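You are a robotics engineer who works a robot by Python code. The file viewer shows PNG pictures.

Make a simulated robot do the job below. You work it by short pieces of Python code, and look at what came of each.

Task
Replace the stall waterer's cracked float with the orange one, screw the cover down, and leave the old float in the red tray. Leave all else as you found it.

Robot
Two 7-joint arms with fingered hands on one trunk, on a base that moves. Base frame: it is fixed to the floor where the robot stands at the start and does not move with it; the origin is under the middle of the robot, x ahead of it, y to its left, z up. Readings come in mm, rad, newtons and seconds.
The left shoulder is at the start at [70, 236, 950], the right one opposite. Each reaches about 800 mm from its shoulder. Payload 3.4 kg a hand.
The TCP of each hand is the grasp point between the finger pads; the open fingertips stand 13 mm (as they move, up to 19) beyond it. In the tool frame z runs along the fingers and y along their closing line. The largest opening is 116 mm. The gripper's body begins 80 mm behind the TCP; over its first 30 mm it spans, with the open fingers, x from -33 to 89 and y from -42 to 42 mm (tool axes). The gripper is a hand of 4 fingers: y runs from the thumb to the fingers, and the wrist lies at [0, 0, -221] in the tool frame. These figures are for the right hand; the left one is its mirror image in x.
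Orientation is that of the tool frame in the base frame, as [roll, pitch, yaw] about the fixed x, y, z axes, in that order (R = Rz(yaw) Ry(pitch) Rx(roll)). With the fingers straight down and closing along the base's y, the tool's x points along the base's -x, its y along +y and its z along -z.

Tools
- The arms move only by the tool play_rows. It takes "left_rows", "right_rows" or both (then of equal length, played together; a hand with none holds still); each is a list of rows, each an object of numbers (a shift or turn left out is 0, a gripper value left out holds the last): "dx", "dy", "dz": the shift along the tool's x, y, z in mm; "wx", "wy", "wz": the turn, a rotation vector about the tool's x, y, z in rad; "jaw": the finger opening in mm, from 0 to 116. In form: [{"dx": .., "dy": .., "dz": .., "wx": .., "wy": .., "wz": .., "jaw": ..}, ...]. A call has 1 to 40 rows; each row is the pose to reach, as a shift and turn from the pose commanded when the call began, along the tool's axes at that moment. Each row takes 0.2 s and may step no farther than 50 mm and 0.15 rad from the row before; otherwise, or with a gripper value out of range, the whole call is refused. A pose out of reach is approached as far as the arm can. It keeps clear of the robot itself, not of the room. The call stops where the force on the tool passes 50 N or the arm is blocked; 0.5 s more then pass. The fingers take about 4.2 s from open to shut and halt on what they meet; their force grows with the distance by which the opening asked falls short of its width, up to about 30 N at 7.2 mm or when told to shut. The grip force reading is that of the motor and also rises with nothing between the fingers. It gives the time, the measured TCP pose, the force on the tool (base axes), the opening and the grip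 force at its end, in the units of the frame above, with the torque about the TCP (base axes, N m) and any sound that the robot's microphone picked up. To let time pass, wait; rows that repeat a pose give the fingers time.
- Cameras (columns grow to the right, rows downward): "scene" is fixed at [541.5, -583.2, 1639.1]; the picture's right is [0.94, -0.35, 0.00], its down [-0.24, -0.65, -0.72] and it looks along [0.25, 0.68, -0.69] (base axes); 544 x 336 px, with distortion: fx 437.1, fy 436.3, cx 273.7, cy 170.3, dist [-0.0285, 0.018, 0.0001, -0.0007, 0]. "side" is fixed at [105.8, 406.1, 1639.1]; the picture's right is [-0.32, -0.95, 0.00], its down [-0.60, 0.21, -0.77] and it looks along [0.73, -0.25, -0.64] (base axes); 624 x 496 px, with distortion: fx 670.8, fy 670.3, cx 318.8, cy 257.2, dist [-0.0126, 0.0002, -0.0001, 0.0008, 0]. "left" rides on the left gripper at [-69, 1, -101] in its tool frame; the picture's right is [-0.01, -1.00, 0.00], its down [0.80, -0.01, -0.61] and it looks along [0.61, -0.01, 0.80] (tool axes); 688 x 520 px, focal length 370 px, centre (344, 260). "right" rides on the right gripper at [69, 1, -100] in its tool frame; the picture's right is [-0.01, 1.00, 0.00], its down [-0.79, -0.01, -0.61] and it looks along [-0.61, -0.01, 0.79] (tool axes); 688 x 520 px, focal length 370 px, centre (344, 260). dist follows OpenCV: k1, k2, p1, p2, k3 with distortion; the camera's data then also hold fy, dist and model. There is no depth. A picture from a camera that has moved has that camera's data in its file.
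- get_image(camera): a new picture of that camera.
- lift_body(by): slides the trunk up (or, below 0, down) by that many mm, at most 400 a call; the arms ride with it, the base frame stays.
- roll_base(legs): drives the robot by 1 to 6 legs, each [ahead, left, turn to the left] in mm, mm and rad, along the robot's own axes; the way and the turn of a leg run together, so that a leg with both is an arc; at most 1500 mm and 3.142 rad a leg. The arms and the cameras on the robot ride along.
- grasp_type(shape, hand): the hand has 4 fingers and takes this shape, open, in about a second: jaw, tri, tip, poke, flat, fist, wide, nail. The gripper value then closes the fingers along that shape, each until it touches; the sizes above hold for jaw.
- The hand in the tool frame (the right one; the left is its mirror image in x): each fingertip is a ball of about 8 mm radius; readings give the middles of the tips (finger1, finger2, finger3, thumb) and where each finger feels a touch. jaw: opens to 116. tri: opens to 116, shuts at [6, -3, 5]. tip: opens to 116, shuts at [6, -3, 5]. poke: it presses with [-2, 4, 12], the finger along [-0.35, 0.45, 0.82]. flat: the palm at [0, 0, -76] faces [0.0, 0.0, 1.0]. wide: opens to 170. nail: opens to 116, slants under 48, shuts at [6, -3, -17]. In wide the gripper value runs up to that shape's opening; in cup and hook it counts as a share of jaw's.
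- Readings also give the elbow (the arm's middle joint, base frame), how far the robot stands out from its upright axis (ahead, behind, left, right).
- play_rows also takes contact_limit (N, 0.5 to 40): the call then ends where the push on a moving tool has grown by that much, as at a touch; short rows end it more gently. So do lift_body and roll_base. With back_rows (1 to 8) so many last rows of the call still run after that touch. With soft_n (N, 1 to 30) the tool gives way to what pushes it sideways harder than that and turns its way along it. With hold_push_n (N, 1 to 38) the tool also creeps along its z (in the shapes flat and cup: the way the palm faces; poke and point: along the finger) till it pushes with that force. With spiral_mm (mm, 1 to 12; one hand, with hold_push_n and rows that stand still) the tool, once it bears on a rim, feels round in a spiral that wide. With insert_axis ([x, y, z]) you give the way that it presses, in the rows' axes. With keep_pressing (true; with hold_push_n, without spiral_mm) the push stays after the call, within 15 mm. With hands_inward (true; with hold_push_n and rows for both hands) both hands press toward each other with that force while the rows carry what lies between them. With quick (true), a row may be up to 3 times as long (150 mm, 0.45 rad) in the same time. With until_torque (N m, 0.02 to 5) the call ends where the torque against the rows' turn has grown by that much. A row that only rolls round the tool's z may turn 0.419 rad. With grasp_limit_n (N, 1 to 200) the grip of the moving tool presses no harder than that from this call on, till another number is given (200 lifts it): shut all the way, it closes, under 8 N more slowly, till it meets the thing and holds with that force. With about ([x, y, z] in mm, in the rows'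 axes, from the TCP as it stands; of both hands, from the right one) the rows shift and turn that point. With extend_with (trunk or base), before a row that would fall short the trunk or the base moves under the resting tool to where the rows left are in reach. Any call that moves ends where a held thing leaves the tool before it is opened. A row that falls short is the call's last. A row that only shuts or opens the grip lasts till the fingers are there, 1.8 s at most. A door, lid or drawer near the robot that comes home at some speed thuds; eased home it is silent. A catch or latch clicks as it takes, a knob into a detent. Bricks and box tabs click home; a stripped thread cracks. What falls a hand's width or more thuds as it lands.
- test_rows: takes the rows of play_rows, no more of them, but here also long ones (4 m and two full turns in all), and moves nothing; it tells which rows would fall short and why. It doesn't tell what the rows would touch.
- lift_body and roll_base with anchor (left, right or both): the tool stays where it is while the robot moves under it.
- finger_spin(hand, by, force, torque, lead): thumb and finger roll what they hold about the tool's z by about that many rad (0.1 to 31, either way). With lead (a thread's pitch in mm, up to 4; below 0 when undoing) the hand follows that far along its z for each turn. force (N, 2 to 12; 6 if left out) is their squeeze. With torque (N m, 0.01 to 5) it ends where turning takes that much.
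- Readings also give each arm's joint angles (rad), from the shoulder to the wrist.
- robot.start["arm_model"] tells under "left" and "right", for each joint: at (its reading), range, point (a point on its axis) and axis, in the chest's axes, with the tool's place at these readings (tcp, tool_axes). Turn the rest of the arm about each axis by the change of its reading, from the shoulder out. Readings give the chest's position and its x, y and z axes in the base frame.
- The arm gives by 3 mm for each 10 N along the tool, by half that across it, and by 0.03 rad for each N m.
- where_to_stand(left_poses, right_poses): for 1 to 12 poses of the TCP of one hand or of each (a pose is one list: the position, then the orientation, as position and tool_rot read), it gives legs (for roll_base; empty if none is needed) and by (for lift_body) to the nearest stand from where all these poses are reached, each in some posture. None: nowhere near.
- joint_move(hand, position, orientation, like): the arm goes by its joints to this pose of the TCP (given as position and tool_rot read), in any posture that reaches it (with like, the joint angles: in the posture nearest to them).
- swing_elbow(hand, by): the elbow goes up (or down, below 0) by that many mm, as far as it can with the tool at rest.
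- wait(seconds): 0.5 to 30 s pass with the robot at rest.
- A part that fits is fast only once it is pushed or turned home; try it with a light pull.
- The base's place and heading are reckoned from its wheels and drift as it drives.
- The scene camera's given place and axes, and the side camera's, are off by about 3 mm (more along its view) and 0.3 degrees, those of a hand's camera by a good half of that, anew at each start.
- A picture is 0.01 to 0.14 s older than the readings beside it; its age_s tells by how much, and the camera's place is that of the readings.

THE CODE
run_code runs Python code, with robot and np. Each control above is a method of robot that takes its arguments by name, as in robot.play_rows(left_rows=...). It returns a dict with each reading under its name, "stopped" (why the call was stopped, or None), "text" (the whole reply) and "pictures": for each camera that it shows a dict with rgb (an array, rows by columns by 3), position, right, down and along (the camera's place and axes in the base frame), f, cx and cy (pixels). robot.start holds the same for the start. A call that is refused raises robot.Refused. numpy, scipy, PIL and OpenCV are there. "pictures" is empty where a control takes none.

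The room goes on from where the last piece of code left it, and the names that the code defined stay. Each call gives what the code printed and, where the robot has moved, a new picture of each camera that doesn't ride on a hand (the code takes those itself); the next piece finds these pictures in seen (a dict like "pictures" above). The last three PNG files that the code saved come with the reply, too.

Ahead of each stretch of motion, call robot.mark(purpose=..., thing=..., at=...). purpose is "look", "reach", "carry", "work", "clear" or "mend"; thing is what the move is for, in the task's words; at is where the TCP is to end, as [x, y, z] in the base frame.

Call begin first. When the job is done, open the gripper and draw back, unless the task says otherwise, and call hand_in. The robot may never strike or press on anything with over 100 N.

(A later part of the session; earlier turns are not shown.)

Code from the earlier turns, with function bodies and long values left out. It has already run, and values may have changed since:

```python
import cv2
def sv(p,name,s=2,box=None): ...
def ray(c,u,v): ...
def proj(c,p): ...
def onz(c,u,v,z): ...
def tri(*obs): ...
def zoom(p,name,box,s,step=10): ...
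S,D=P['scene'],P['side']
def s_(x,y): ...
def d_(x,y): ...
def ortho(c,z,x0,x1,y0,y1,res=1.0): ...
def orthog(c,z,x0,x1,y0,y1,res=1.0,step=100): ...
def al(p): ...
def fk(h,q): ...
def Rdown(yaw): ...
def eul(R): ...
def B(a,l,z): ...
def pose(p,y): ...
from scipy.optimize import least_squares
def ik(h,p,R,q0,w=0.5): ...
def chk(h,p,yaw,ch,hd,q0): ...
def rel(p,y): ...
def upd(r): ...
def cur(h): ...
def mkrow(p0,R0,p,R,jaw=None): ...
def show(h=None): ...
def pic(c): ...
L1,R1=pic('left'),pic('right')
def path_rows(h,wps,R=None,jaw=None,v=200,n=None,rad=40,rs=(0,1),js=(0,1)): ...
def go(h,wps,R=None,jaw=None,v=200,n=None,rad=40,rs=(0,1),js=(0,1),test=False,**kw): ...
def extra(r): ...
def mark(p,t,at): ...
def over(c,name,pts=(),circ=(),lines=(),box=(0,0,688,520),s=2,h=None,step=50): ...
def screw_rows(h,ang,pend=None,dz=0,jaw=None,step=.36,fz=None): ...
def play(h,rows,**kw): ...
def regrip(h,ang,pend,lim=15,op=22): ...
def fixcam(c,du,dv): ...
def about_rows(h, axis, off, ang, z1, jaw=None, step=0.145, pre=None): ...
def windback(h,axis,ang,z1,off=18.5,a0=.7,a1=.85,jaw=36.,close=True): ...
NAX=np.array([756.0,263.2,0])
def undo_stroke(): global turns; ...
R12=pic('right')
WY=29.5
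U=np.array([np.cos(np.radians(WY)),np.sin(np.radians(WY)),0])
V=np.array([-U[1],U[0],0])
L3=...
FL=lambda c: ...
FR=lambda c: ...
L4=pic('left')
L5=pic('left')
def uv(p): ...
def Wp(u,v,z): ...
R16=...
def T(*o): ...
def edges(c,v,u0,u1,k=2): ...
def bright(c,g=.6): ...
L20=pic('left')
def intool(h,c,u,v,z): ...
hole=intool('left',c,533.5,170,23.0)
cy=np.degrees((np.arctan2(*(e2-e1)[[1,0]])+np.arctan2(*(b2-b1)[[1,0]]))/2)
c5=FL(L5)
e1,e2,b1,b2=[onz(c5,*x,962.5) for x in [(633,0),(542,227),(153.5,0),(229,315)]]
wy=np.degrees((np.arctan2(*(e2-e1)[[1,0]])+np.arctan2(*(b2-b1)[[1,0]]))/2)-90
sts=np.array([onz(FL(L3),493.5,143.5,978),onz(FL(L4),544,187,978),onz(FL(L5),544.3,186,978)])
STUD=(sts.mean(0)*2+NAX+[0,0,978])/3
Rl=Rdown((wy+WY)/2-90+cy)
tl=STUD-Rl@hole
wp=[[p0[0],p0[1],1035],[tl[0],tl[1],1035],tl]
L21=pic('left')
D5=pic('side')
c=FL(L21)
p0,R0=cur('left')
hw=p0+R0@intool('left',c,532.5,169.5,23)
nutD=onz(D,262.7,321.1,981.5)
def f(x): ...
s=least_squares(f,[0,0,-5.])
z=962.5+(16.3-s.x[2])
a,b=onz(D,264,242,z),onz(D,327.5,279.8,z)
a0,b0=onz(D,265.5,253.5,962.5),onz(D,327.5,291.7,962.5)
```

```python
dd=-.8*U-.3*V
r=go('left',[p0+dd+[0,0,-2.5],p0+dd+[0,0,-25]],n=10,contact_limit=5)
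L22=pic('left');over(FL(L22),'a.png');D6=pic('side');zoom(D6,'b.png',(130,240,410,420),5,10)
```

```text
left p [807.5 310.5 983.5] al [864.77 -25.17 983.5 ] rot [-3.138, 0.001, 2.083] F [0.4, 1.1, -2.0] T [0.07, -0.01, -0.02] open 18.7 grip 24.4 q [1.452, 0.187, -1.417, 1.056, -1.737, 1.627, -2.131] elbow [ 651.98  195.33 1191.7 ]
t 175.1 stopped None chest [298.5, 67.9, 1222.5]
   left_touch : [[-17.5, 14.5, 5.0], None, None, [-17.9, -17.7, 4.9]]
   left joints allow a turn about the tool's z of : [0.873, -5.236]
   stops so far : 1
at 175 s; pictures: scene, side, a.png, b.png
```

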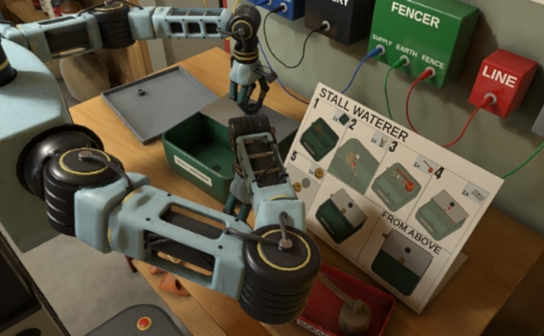

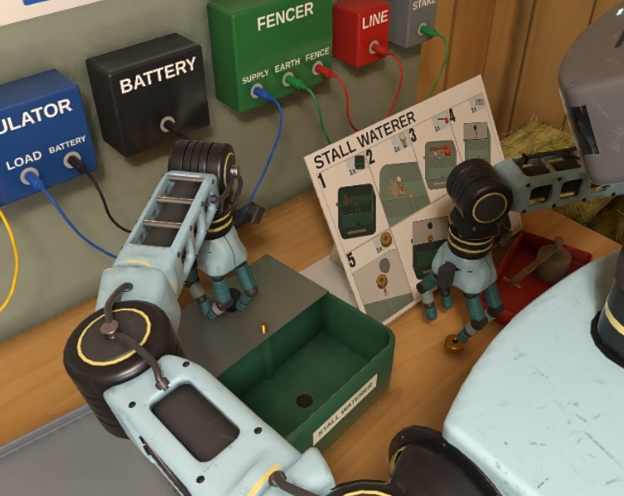

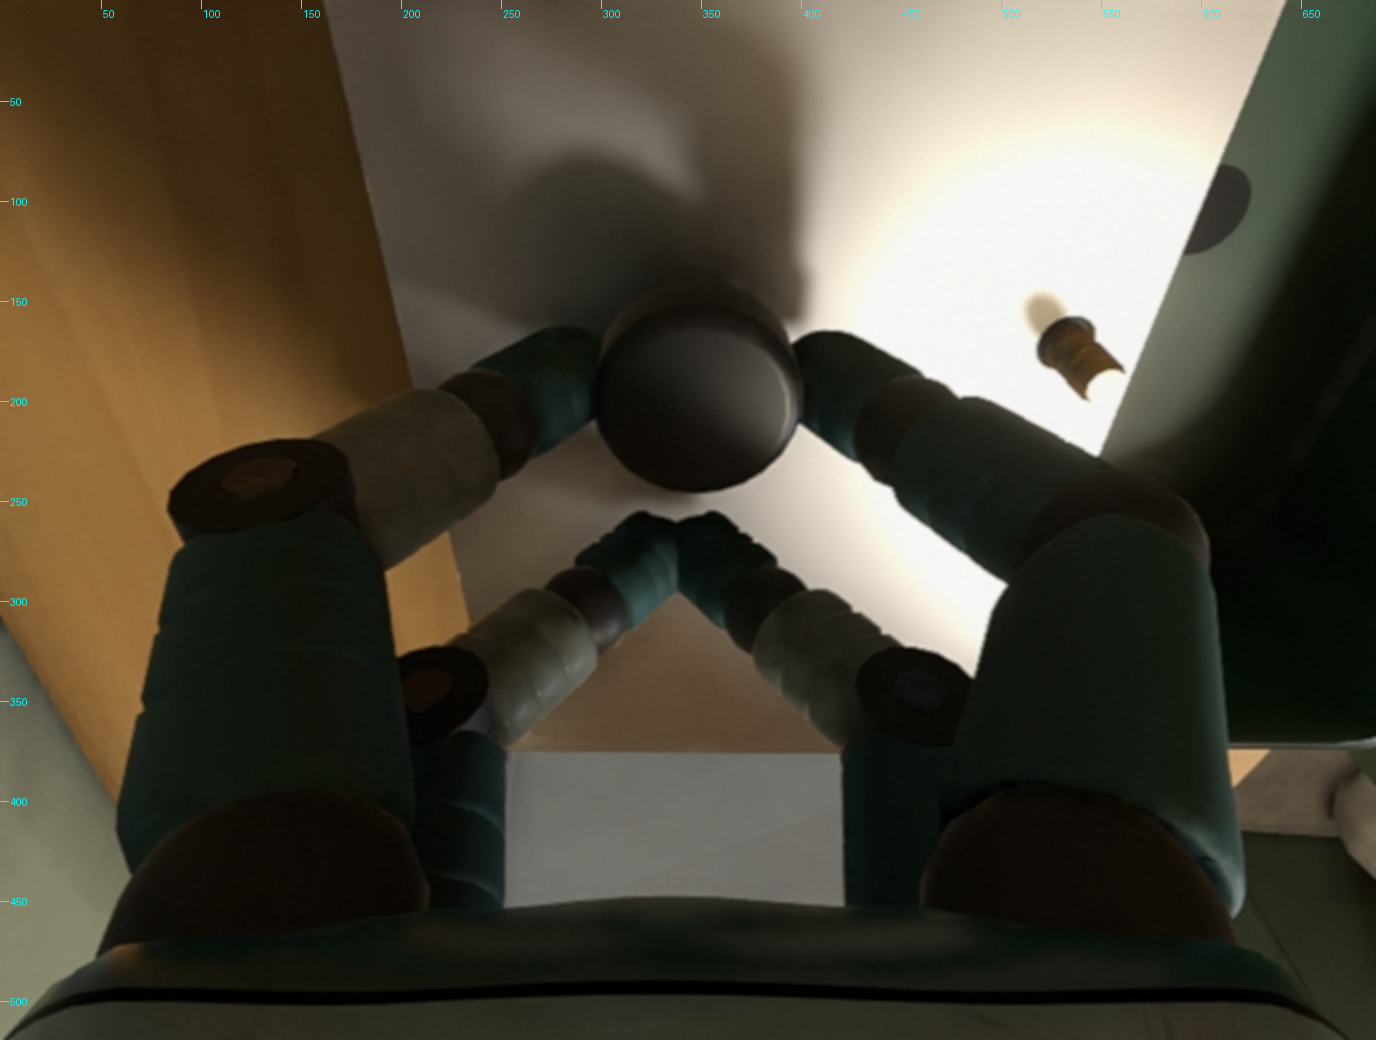

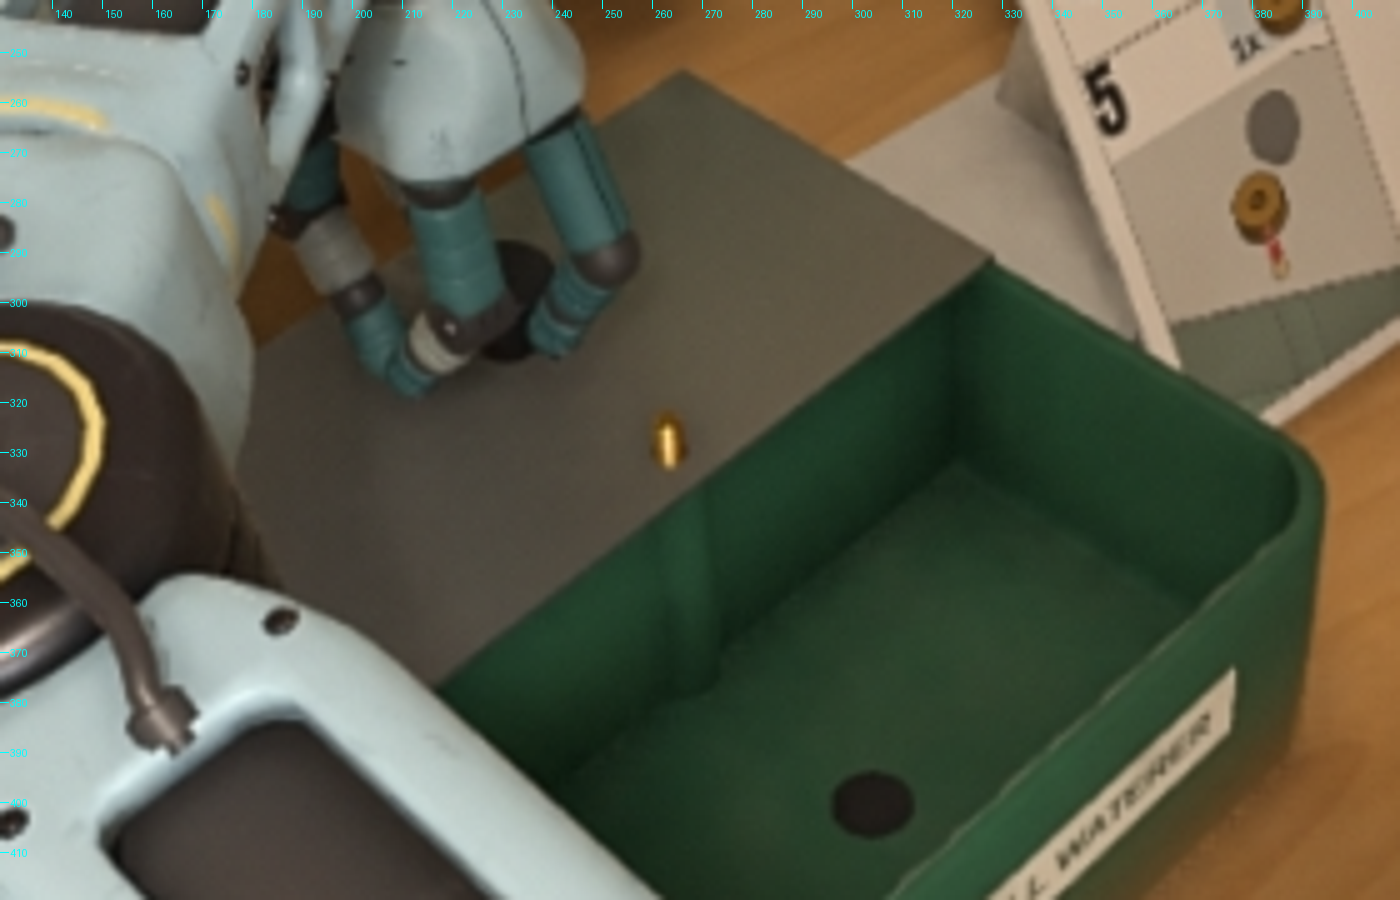

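```python
pl,Rl0=cur('left'); tl=B(700,290,1060)
mark('clear','cover',tl)
r=play('left',[{'dz':.8,'jaw':0.},{'dz':.8,'jaw':44.}])
R23=pic('right'); pr,Rr0=cur('right'); nb=onz(FR(R23),342.5,132.5,878.2); print(nb,Rr0.T@(nb-pr))
Rr=Rdown(112.7); tr=nb-Rr@np.array([18.7,0,0]);tr[2]=877.8
pl,Rl0=cur('left')
rl=path_rows('left',[pl+[0,0,65],tl],Rdown(-55),n=12,rad=40)
rr=path_rows('right',[tr+[0,0,30],tr],Rr,n=12)
mark('reach',"cover's nut",tr)
r=upd(robot.play_rows(left_rows=rl,right_rows=rr));show();extra(r)
R24=pic('right');over(R24,'a.png',box=(200,110,490,350),s=4,step=10);D7=pic('side');zoom(D7,'b.png',(130,240,410,420),5,10)
```

```text
left p [807.2 312.  981.7] al [865.08 -23.67 981.7 ] rot [-3.137, 0.003, 2.083] F [0.1, 0.0, 0.4] T [0.01, -0.01, 0.01] open 44.1 grip 0.1 q [1.447, 0.188, -1.417, 1.054, -1.737, 1.621, -2.133] elbow [ 650.9   194.81 1191.8 ]
t 176.6 stopped None chest [298.4, 67.6, 1222.5]
   left joints allow a turn about the tool's z of : [0.873, -5.236]
   stops so far : 1
  tips [[-19.4, 30.5, 4.3], [19.5, 29.8, 5.1], [18.6, -30.0, 5.3], [-18.9, -30.0, 3.6]]
[718.83 -29.58 878.2 ] [16.49 -0.88 62.62]
left p [ 533.9  536.5 1059.8] al [ 699.58  288.91 1059.8 ] rot [3.14, -0.002, 2.182] F [0.6, 0.4, -0.3] T [-0.02, 0.01, 0.01] open 44.0 grip 0.0 q [1.398, 1.464, -1.196, 2.087, -1.492, 1.756, -2.258] elbow [ 445.75  448.09 1222.8 ]
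right p [710.6 -10.3 877.2] al [ 651.58 -283.73  877.2 ] rot [-3.137, -0.003, -1.168] F [-0.3, 0.6, -0.5] T [-0.01, 0.0, 0.01] open 42.7 grip 0.1 q [1.162, 1.129, -1.566, 2.19, 1.206, -1.381, -2.089] elbow [ 480.55 -528.05 1168.1 ]
t 180.4 stopped None chest [296.6, 70.4, 1222.8]
   left joints allow a turn about the tool's z of : [0.698, -5.236]
   right joints allow a turn about the tool's z of : [5.061, -0.873]
   stops so far : 1
at 180 s; pictures: scene, side, a.png, b.png
```

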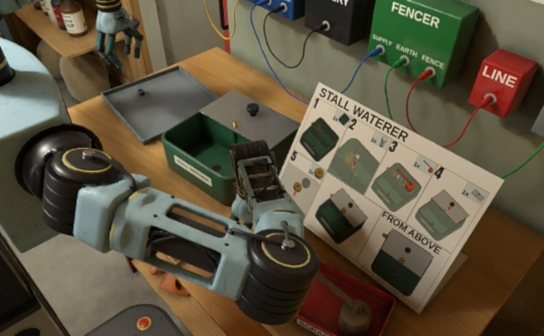

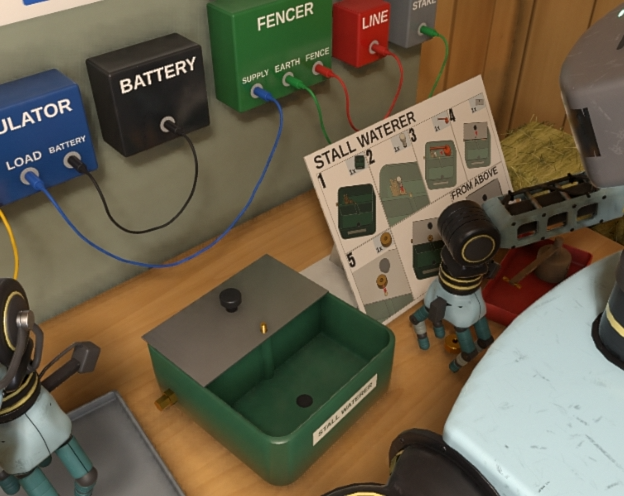

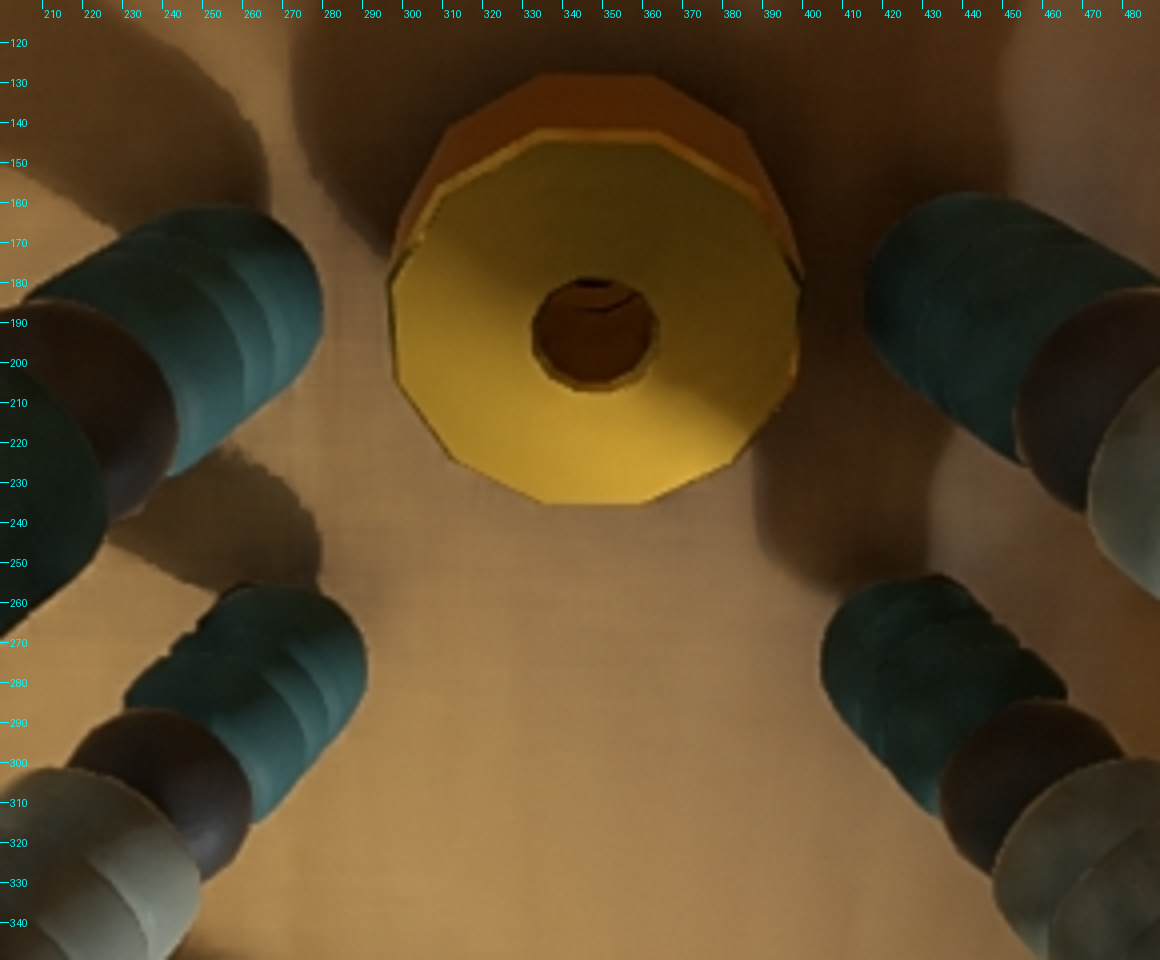

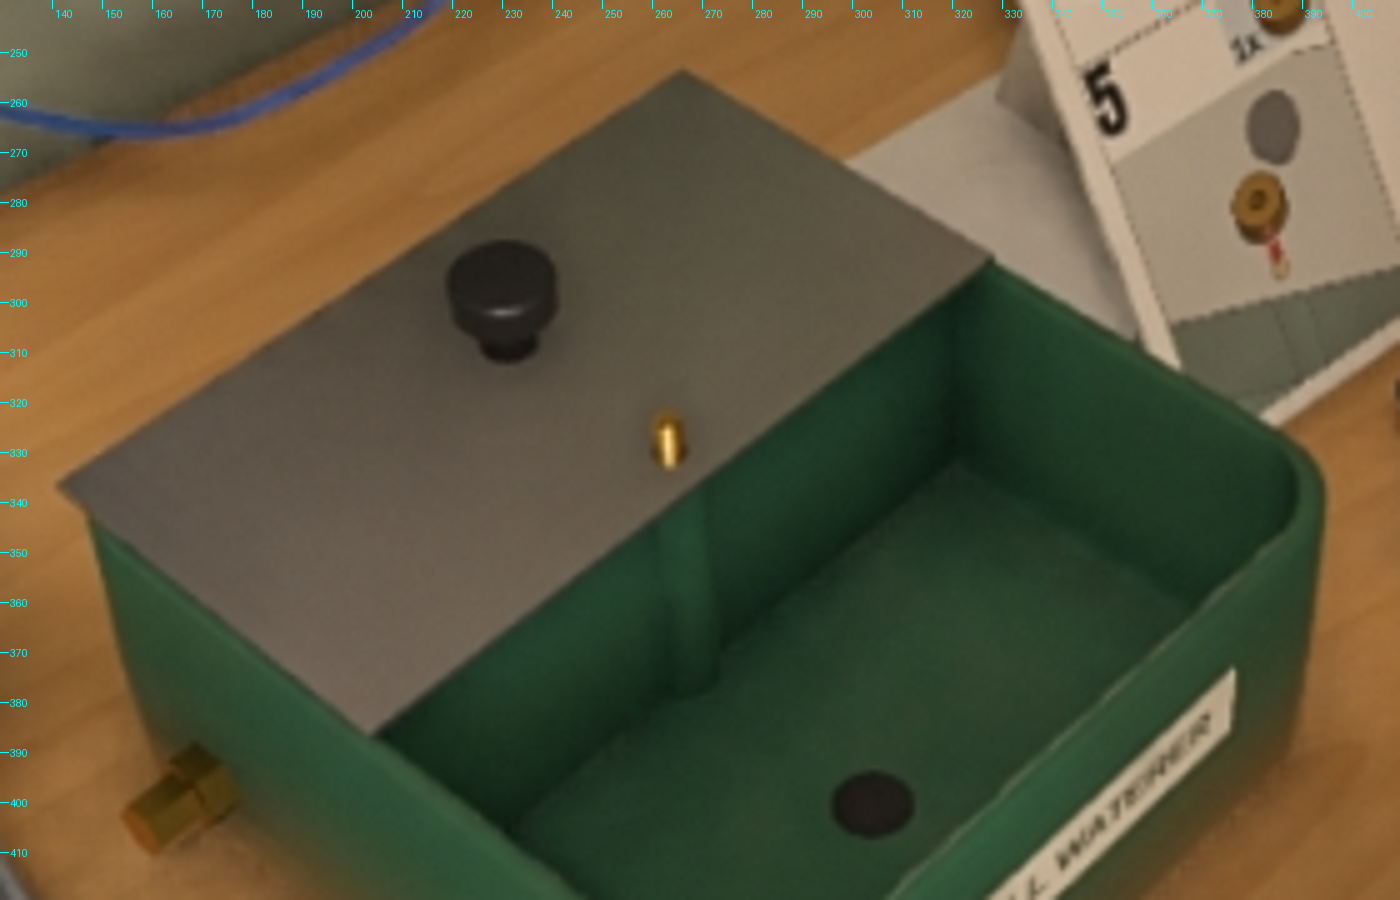

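```python
S4=pic('scene');zoom(np.hstack([S['rgb'][80:125,190:245],S4['rgb'][80:125,190:245]]),'c.png',(0,0,110,45),12,5)
r=play('right',[{'jaw':0.}],grasp_limit_n=14)
R25=pic('right');over(R25,'a.png',box=(200,110,490,350),s=4,step=10)
p0,R0=cur('right');Rn=Rdown(142); tr=NAX-Rn@np.array([18.5,0,0]);tr[2]=1046
if r['right_grip_force']>8:
    mark('carry',"cover's nut",[tr[0],tr[1],986])
    r=go('right',[[p0[0],p0[1],1030],tr],Rn,n=13,rad=70)
    R26=pic('right');over(FR(R26),'b.png',box=(250,60,450,260),s=5,step=10,circ=[(NAX+[0,0,978.5],3)])
```

```text
right p [710.7 -10.3 876.9] al [ 651.67 -283.77  876.9 ] rot [-3.137, -0.003, -1.168] F [-0.5, -0.4, 0.3] T [0.01, 0.0, 0.0] open 19.0 grip 13.3 q [1.162, 1.129, -1.566, 2.19, 1.206, -1.379, -2.089] elbow [ 480.55 -528.05 1168.1 ]
t 182.7 stopped None chest [296.7, 70.4, 1222.8]
   left_mean force : [0.01, -0.08, 0.12]
   right_mean force : [0.08, 0.1, 0.21]
   right_touch : [[19.2, 17.1, 3.8], None, None, [17.9, -14.1, 3.5]]
   right joints allow a turn about the tool's z of : [5.061, -0.873]
   stops so far : 1
  tips [[18.8, 21.8, 4.4], [-19.1, 3.2, 3.1], [-18.8, -8.2, 3.0], [18.3, -18.7, 3.5]]
right p [ 742.9  274.5 1047. ] al [ 791.28  -33.45 1047.  ] rot [3.137, 0.007, -0.666] F [0.2, 0.5, -1.6] T [0.02, -0.02, -0.01] open 19.0 grip 13.8 q [1.58, 0.082, -1.426, 1.246, 1.539, -1.709, -2.525] elbow [ 632.23 -295.25 1228.8 ]
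t 186.4 stopped None chest [297.5, 72.2, 1221.5]
   right_touch : [[18.6, 17.7, 3.9], None, None, [17.9, -13.9, 3.6]]
   right joints allow a turn about the tool's z of : [5.585, -0.349]
   stops so far : 1
at 186 s; pictures: scene, side, c.png, a.png, b.png
```

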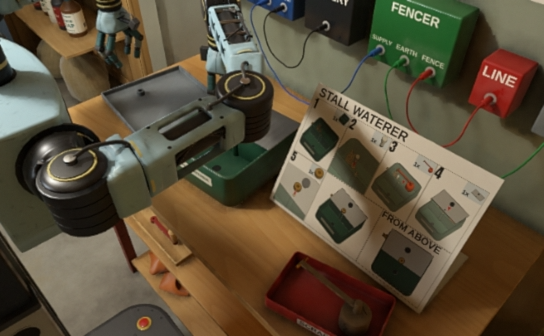

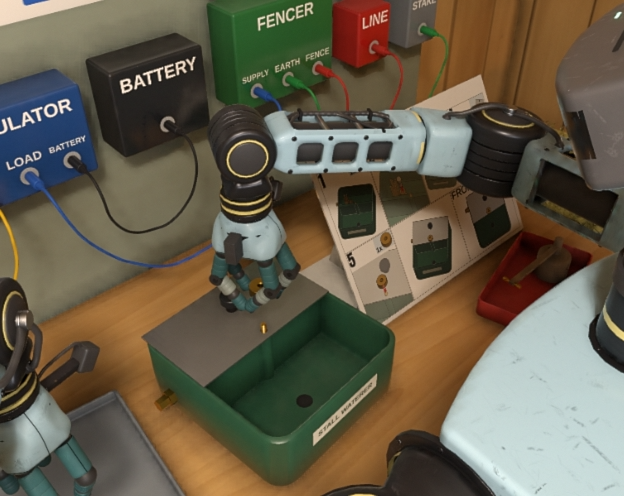

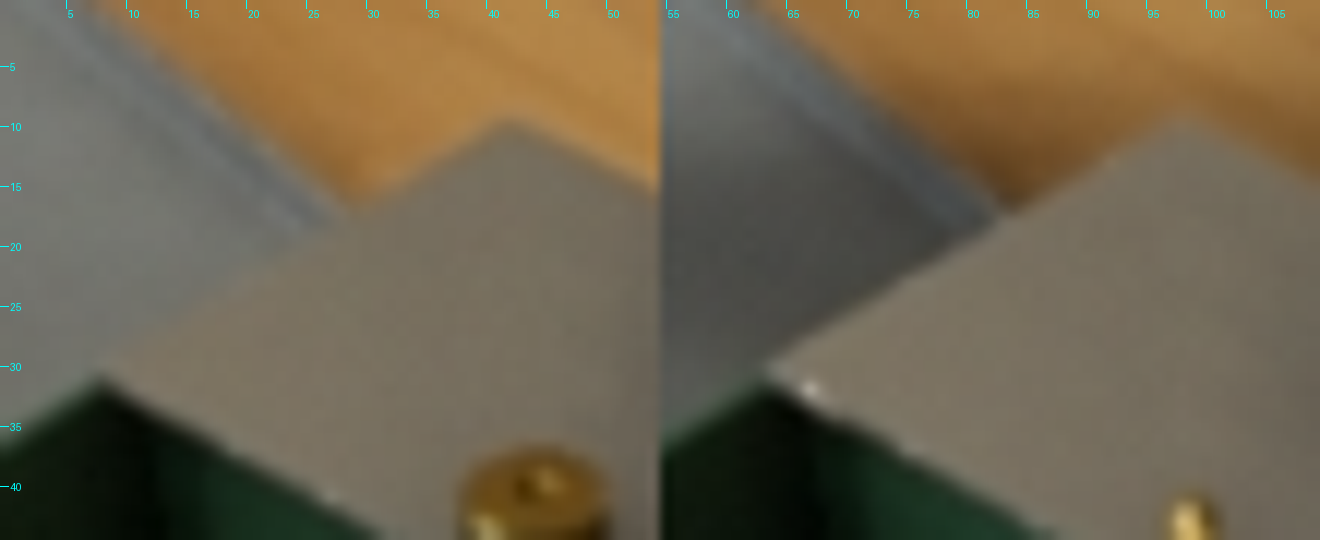

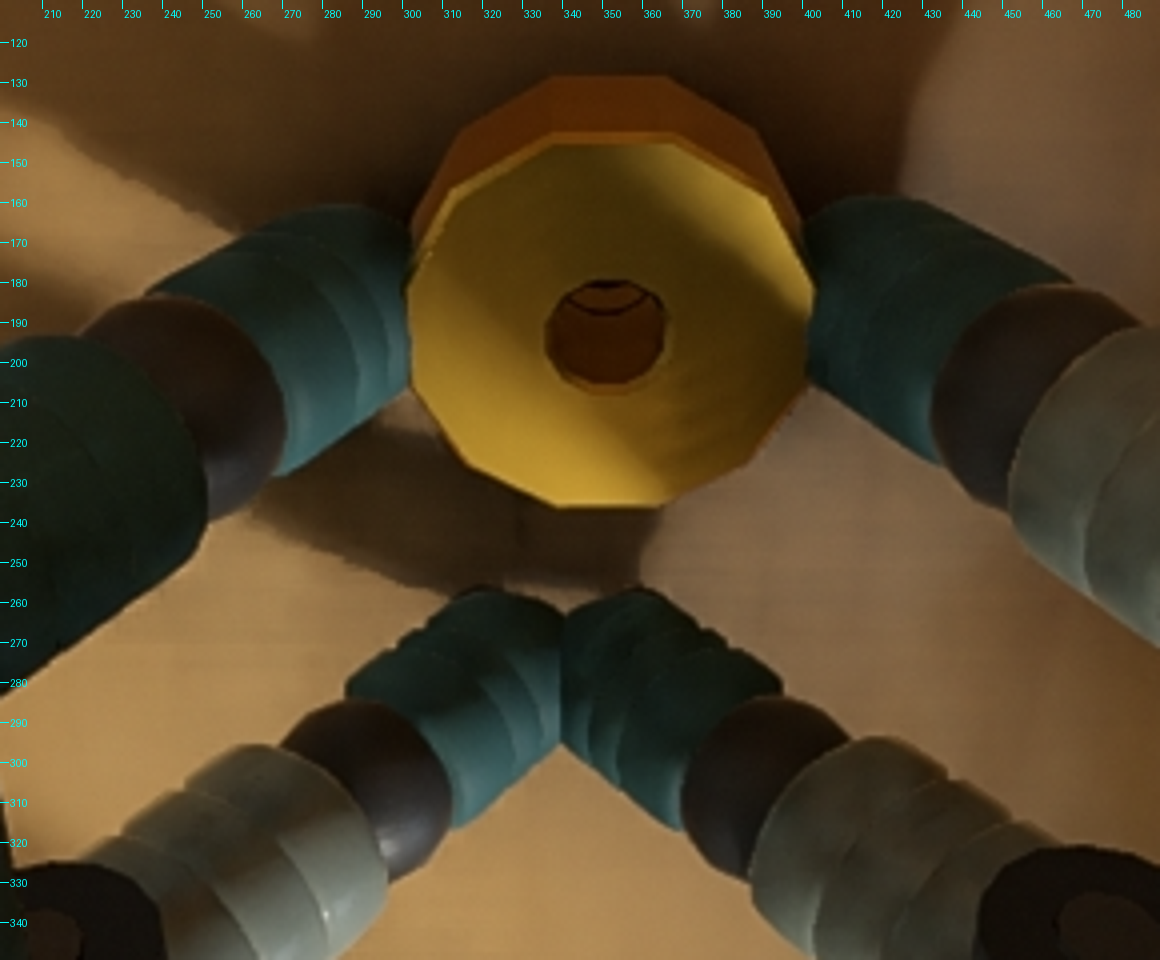

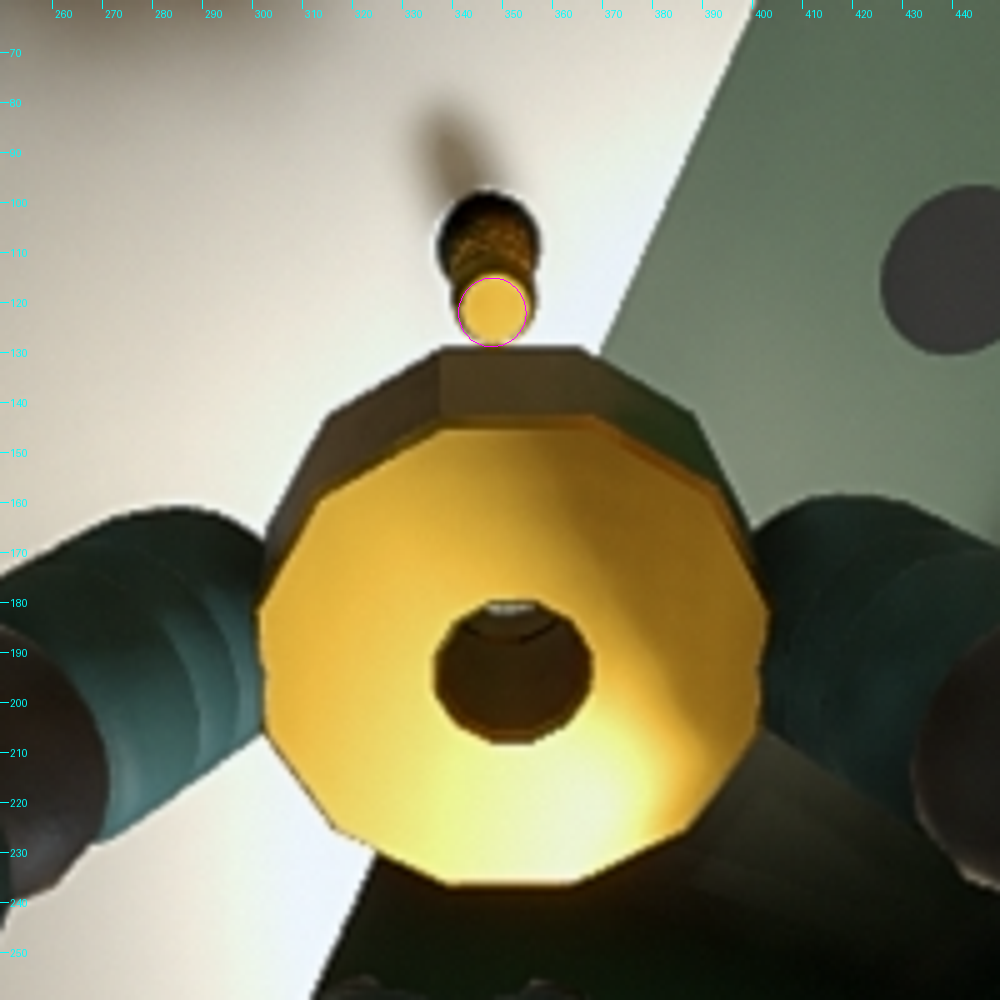

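```python
c=FR(R26);p0,R0=cur('right'); nt=intool('right',c,352,194,-.5); sw=onz(c,348,121.3,978.5); print(nt,sw)
tr=sw-Rn@(nt+[0,0,18]);tr[2]=1003;print(tr-p0)
r=go('right',[tr],Rn,v=90)
p1,_=cur('right')
r=play('right',[{'dz':float(z)} for z in np.arange(2,23,2)],contact_limit=3.5)
R27=pic('right');over(FR(R27),'a.png',box=(200,90,490,350),s=4,step=10)
```

```text
[17.41  1.53 -0.5 ] [756.27 262.96 978.5 ]
[  0.59   0.38 -44.  ]
right p [ 743.1  274.  1003. ] al [ 791.28  -33.99 1003.  ] rot [3.136, -0.002, -0.669] F [0.0, 0.7, -0.3] T [-0.02, 0.01, -0.02] open 19.0 grip 14.1 q [1.508, 0.089, -1.47, 1.258, 1.48, -1.646, -2.527] elbow [ 634.16 -295.3  1204.9 ]
t 187.7 stopped None chest [297.5, 72.2, 1221.5]
   right_touch : [[18.1, 17.1, 3.6], None, None, [18.2, -14.6, 3.5]]
   right joints allow a turn about the tool's z of : [5.585, -0.349]
   stops so far : 1
right p [744.2 273.6 994.9] al [792.14 -34.78 994.9 ] rot [3.136, -0.004, -0.669] F [0.1, -0.2, 0.4] T [0.02, 0.0, 0.0] open 18.7 grip 13.5 q [1.491, 0.091, -1.477, 1.258, 1.466, -1.632, -2.527] elbow [ 633.43 -293.69 1200.4 ]
t 189.5 stopped stopped in row 7 (right hand): the force on the tool changed by as much as was asked; the commanded pose now lies on the row's line, as far along as the tool got chest [297.3, 72.1, 1221.4]
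   right_touch : [[19.0, 17.2, 4.9], None, None, [18.3, -14.0, 4.2]]
   right joints allow a turn about the tool's z of : [5.585, -0.349]
   stops so far : 1
   stopped in row 7 (right hand) : the force on the tool changed by as much as was asked; the commanded pose now lies on the row's line, as far along as the tool got
  tips [[18.8, 21.8, 4.4], [-19.1, 3.2, 3.1], [-18.8, -8.2, 3.0], [18.3, -18.7, 3.5]]
at 190 s; pictures: scene, side, a.png
```

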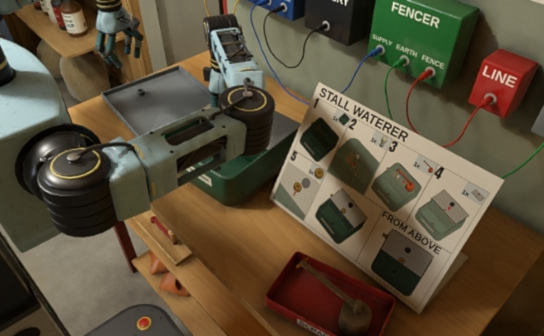

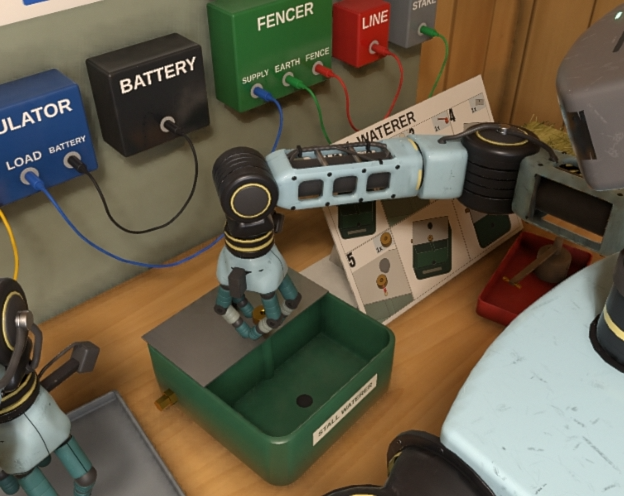

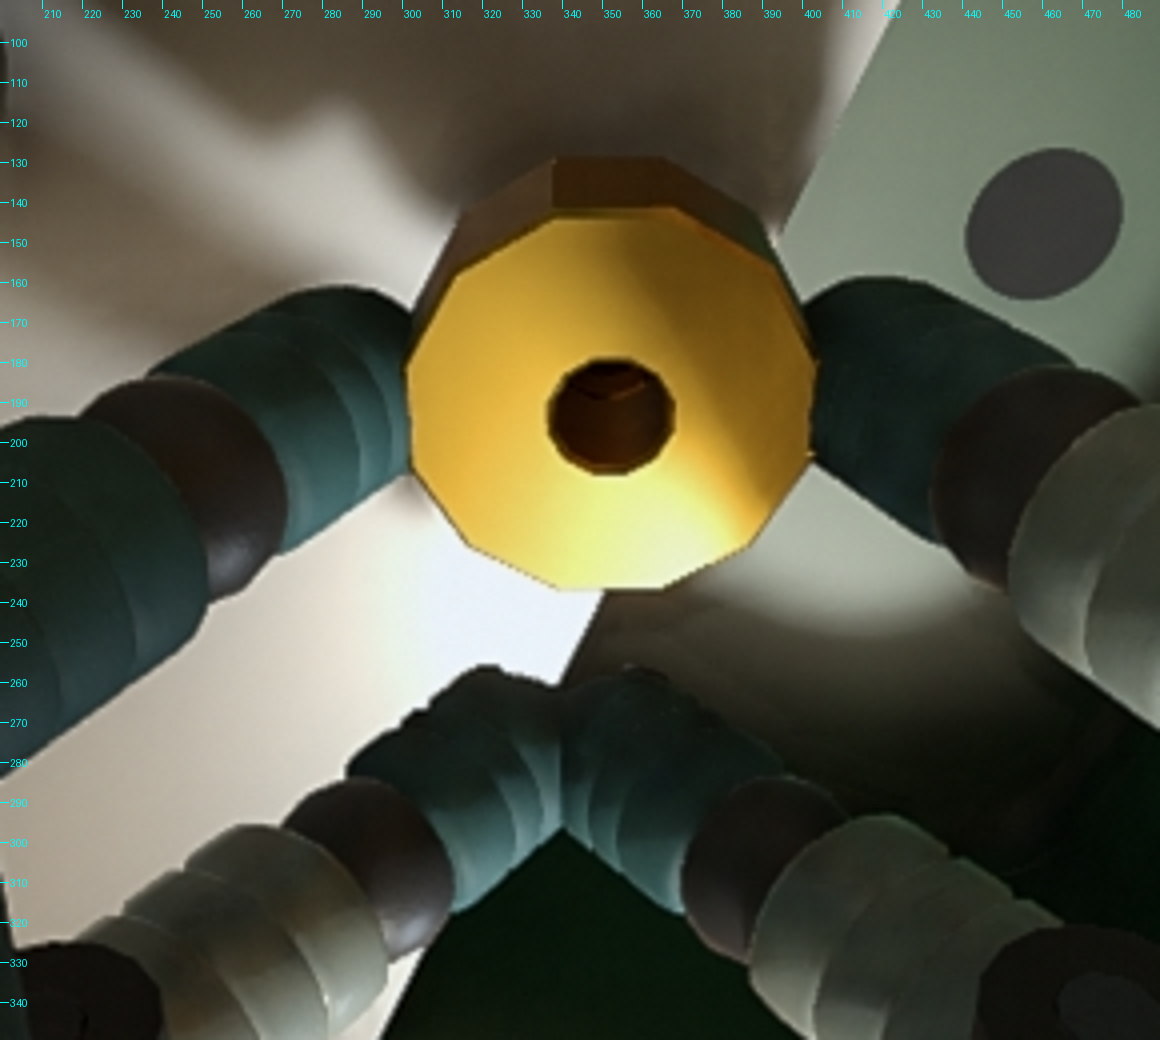

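```python
def blob(c,u,v,r=30):
    im=c['rgb'][v-r:v+r,u-r:u+r].astype(float); ref=im[r-3:r+4,r-3:r+4].mean((0,1)); d=np.linalg.norm(im-ref,axis=2)
    ring=np.median(np.r_[d[0],d[-1],d[:,0],d[:,-1]]); n,lab=cv2.connectedComponents((d<ring/2).astype(np.uint8)); ys,xs=np.nonzero(lab==lab[r,r]); return xs.mean()+u-r,ys.mean()+v-r,len(xs)
b26,b27,b12=blob(R26,442,113,24),blob(R27,461,145,26),blob(R12,464,138,26);print(b26,b27,b12)
print(tri((FR(R26),*b26[:2]),(FR(R1),362.5,208.8),(FR(R16),549,159)))
p0,R0=cur('right')
for zd in (866,870):
    d26=onz(FR(R26),*b26[:2],zd);d27=onz(FR(R27),*b27[:2],zd);d12=onz(FR(R12),*b12[:2],zd)
    s12=onz(FR(R12),347.2,191.3,986.6);s12[2]=978.5
    print(R0.T@(d27+sw-d26-p0),R0.T@(d27+s12-d12-p0))
print('edge26',(onz(FR(R26),385,94,962.5)-sw)@U)
nb=p0+R0@(nt+[0,0,18]); print('edge27 from nut',(onz(FR(R27),409,118.5,962.5)-nb)@U,(onz(FR(R27),345,248,962.5)-nb)@U,'U in tool',R0.T@U, 'nut',nt)
```

```text
(np.float64(442.31058020477815), np.float64(113.55858930602957), 879) (np.float64(460.5684575389948), np.float64(145.54852686308493), 1154) (np.float64(465.76722090261285), np.float64(138.375296912114), 1263)
(array([690.42, 226.25, 868.12]), [0.4, 0.4, 0.6])
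[14.41  0.92 16.46] [14.58  0.5  16.46]
[14.71  0.67 16.46] [14.58  0.47 16.46]
edge26 -13.3134691588181
edge27 from nut -13.353699091797639 -12.854307161612233 U in tool [ 0.38 -0.93 -0.  ] nut [17.41  1.53 -0.5 ]
at 190 s; pictures: none, as the robot has not moved
```

```python
mark('mend',"cover's nut",[742,275,985])
rows=[{'dz':-1.2,'dx':-1.0,'dy':-.3},{'dz':-1.0,'dx':-2.4,'dy':-.7}]+[{'dx':-2.4,'dy':-.7,'dz':float(z)} for z in np.arange(0,14,1.6)]
r=play('right',rows,contact_limit=3.5)
R28=pic('right');over(FR(R28),'a.png',box=(200,90,490,350),s=4,step=10)
def studtool(c,u,v):
    p0,R0=cur('right');b=blob(c,u,v,27);return R0.T@(onz(FR(c),*b[:2],868)+sw-onz(FR(R26),*b26[:2],868)-p0)
print(studtool(R28,466,142))
```

```text
right p [742.1 275.2 984.5] al [790.82 -32.5  984.5 ] rot [3.136, -0.004, -0.669] F [-1.8, -0.6, 0.0] T [-0.02, 0.03, -0.07] open 18.7 grip 13.8 q [1.471, 0.084, -1.484, 1.253, 1.452, -1.618, -2.525] elbow [ 630.99 -297.44 1196.7 ]
t 192.3 stopped stopped in row 11 (right hand): the force on the tool changed by as much as was asked; the commanded pose now lies on the row's line, as far along as the tool got chest [295.8, 71.5, 1222.3]
   right_touch : [[19.1, 17.2, 3.8], None, None, [18.1, -14.1, 3.9]]
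   right joints allow a turn about the tool's z of : [5.585, -0.349]
   stops so far : 1
   stopped in row 11 (right hand) : the force on the tool changed by as much as was asked; the commanded pose now lies on the row's line, as far along as the tool got
  tips [[18.8, 21.8, 4.4], [-19.1, 3.2, 3.1], [-18.8, -8.2, 3.0], [18.3, -18.7, 3.5]]
[16.88  2.07  6.08]
at 192 s; pictures: scene, side, a.png
```

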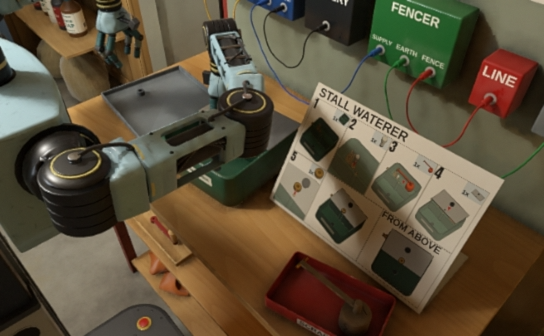

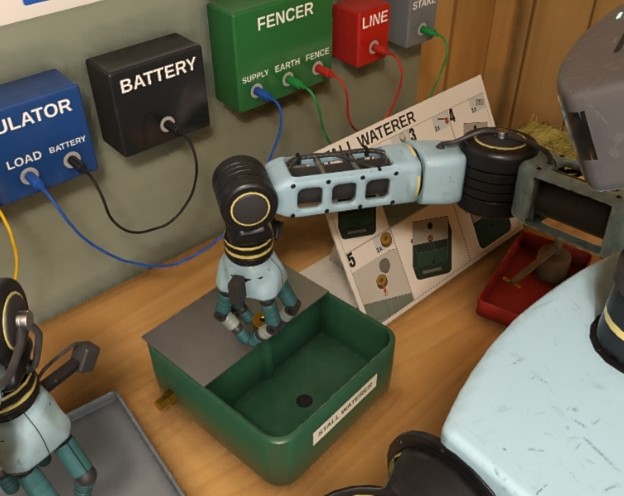

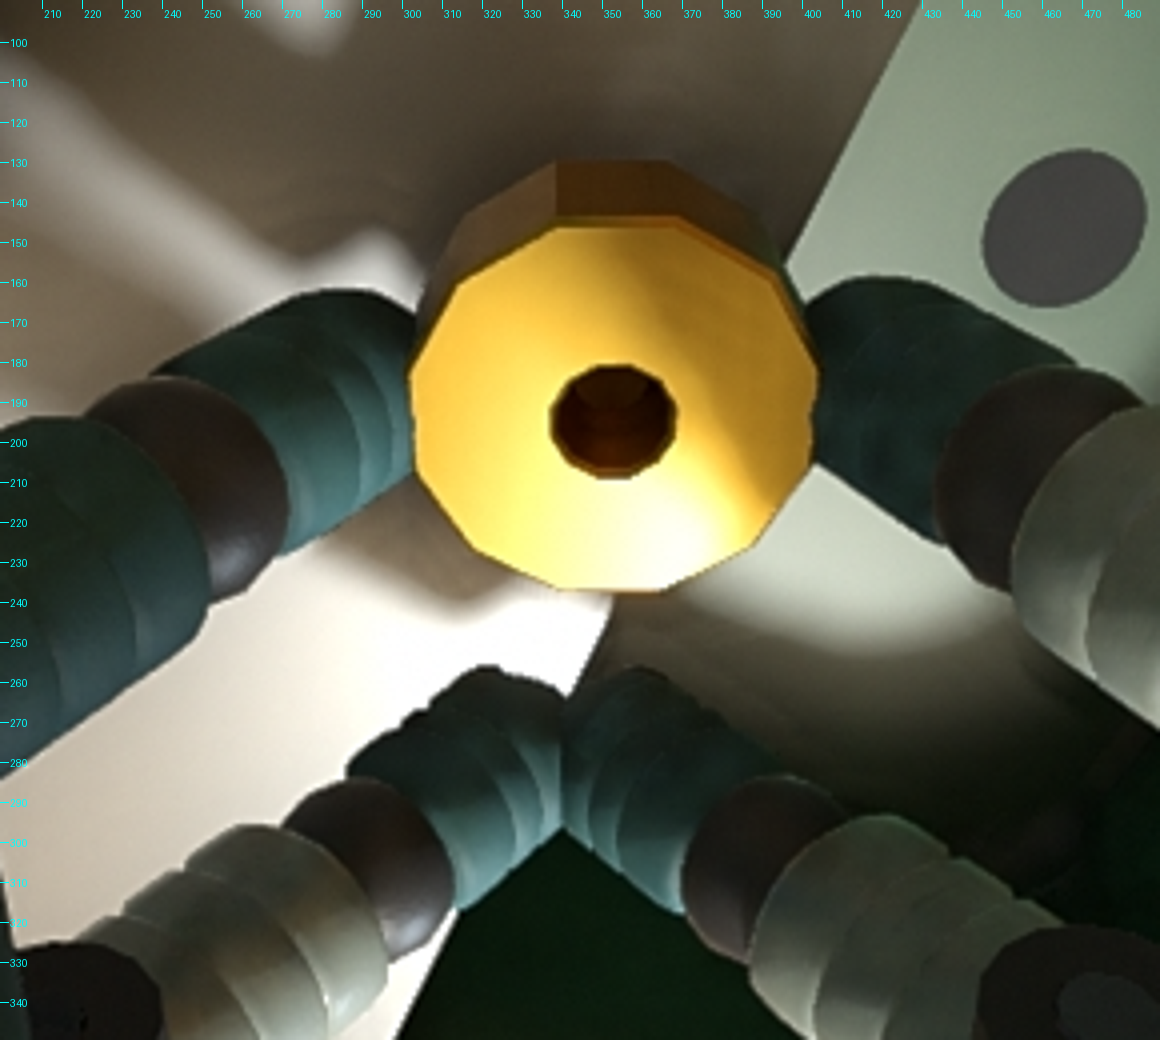

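```python
def tighten(ang,off,dz,tq=.3,step=.145):
    n=int(np.ceil(abs(ang)/step)+1); w=np.r_[.5,np.ones(n-2),.5]; f=np.cumsum(w)/w.sum()
    rows=[{'wz':float(ang*x),'dz':float(dz*min(1,x*8)+ang*x/6.283),'jaw':0.} for x in f]
    return play('right',rows,about=[float(x) for x in off],until_torque=tq)
mark('work',"cover's nut (screw down)",[738,257,983])
r=tighten(5.25,[17.2,1.6,0],.9)
R29=pic('right');over(FR(R29),'a.png',box=(200,90,490,350),s=4,step=10)
```

```text
right p [738.2 258.  983.5] al [780.58 -46.86 983.5 ] rot [3.14, 0.001, 0.362] F [-2.1, -3.4, 0.6] T [0.02, -0.01, -0.03] open 18.9 grip 13.7 q [1.248, 0.108, -1.204, 1.363, 1.178, -1.808, 2.709] elbow [ 620.77 -302.71 1144.8 ]
t 200.5 stopped None chest [295.2, 72.4, 1222.1]
   right_touch : [[19.3, 16.6, 3.8], None, None, [17.6, -14.0, 3.9]]
   right joints allow a turn about the tool's z of : [0.349, -5.76]
   stops so far : 1
  tips [[18.8, 21.8, 4.4], [-19.1, 3.2, 3.1], [-18.8, -8.2, 3.0], [17.0, -20.1, 4.5]]
at 201 s; pictures: scene, side, a.png
```

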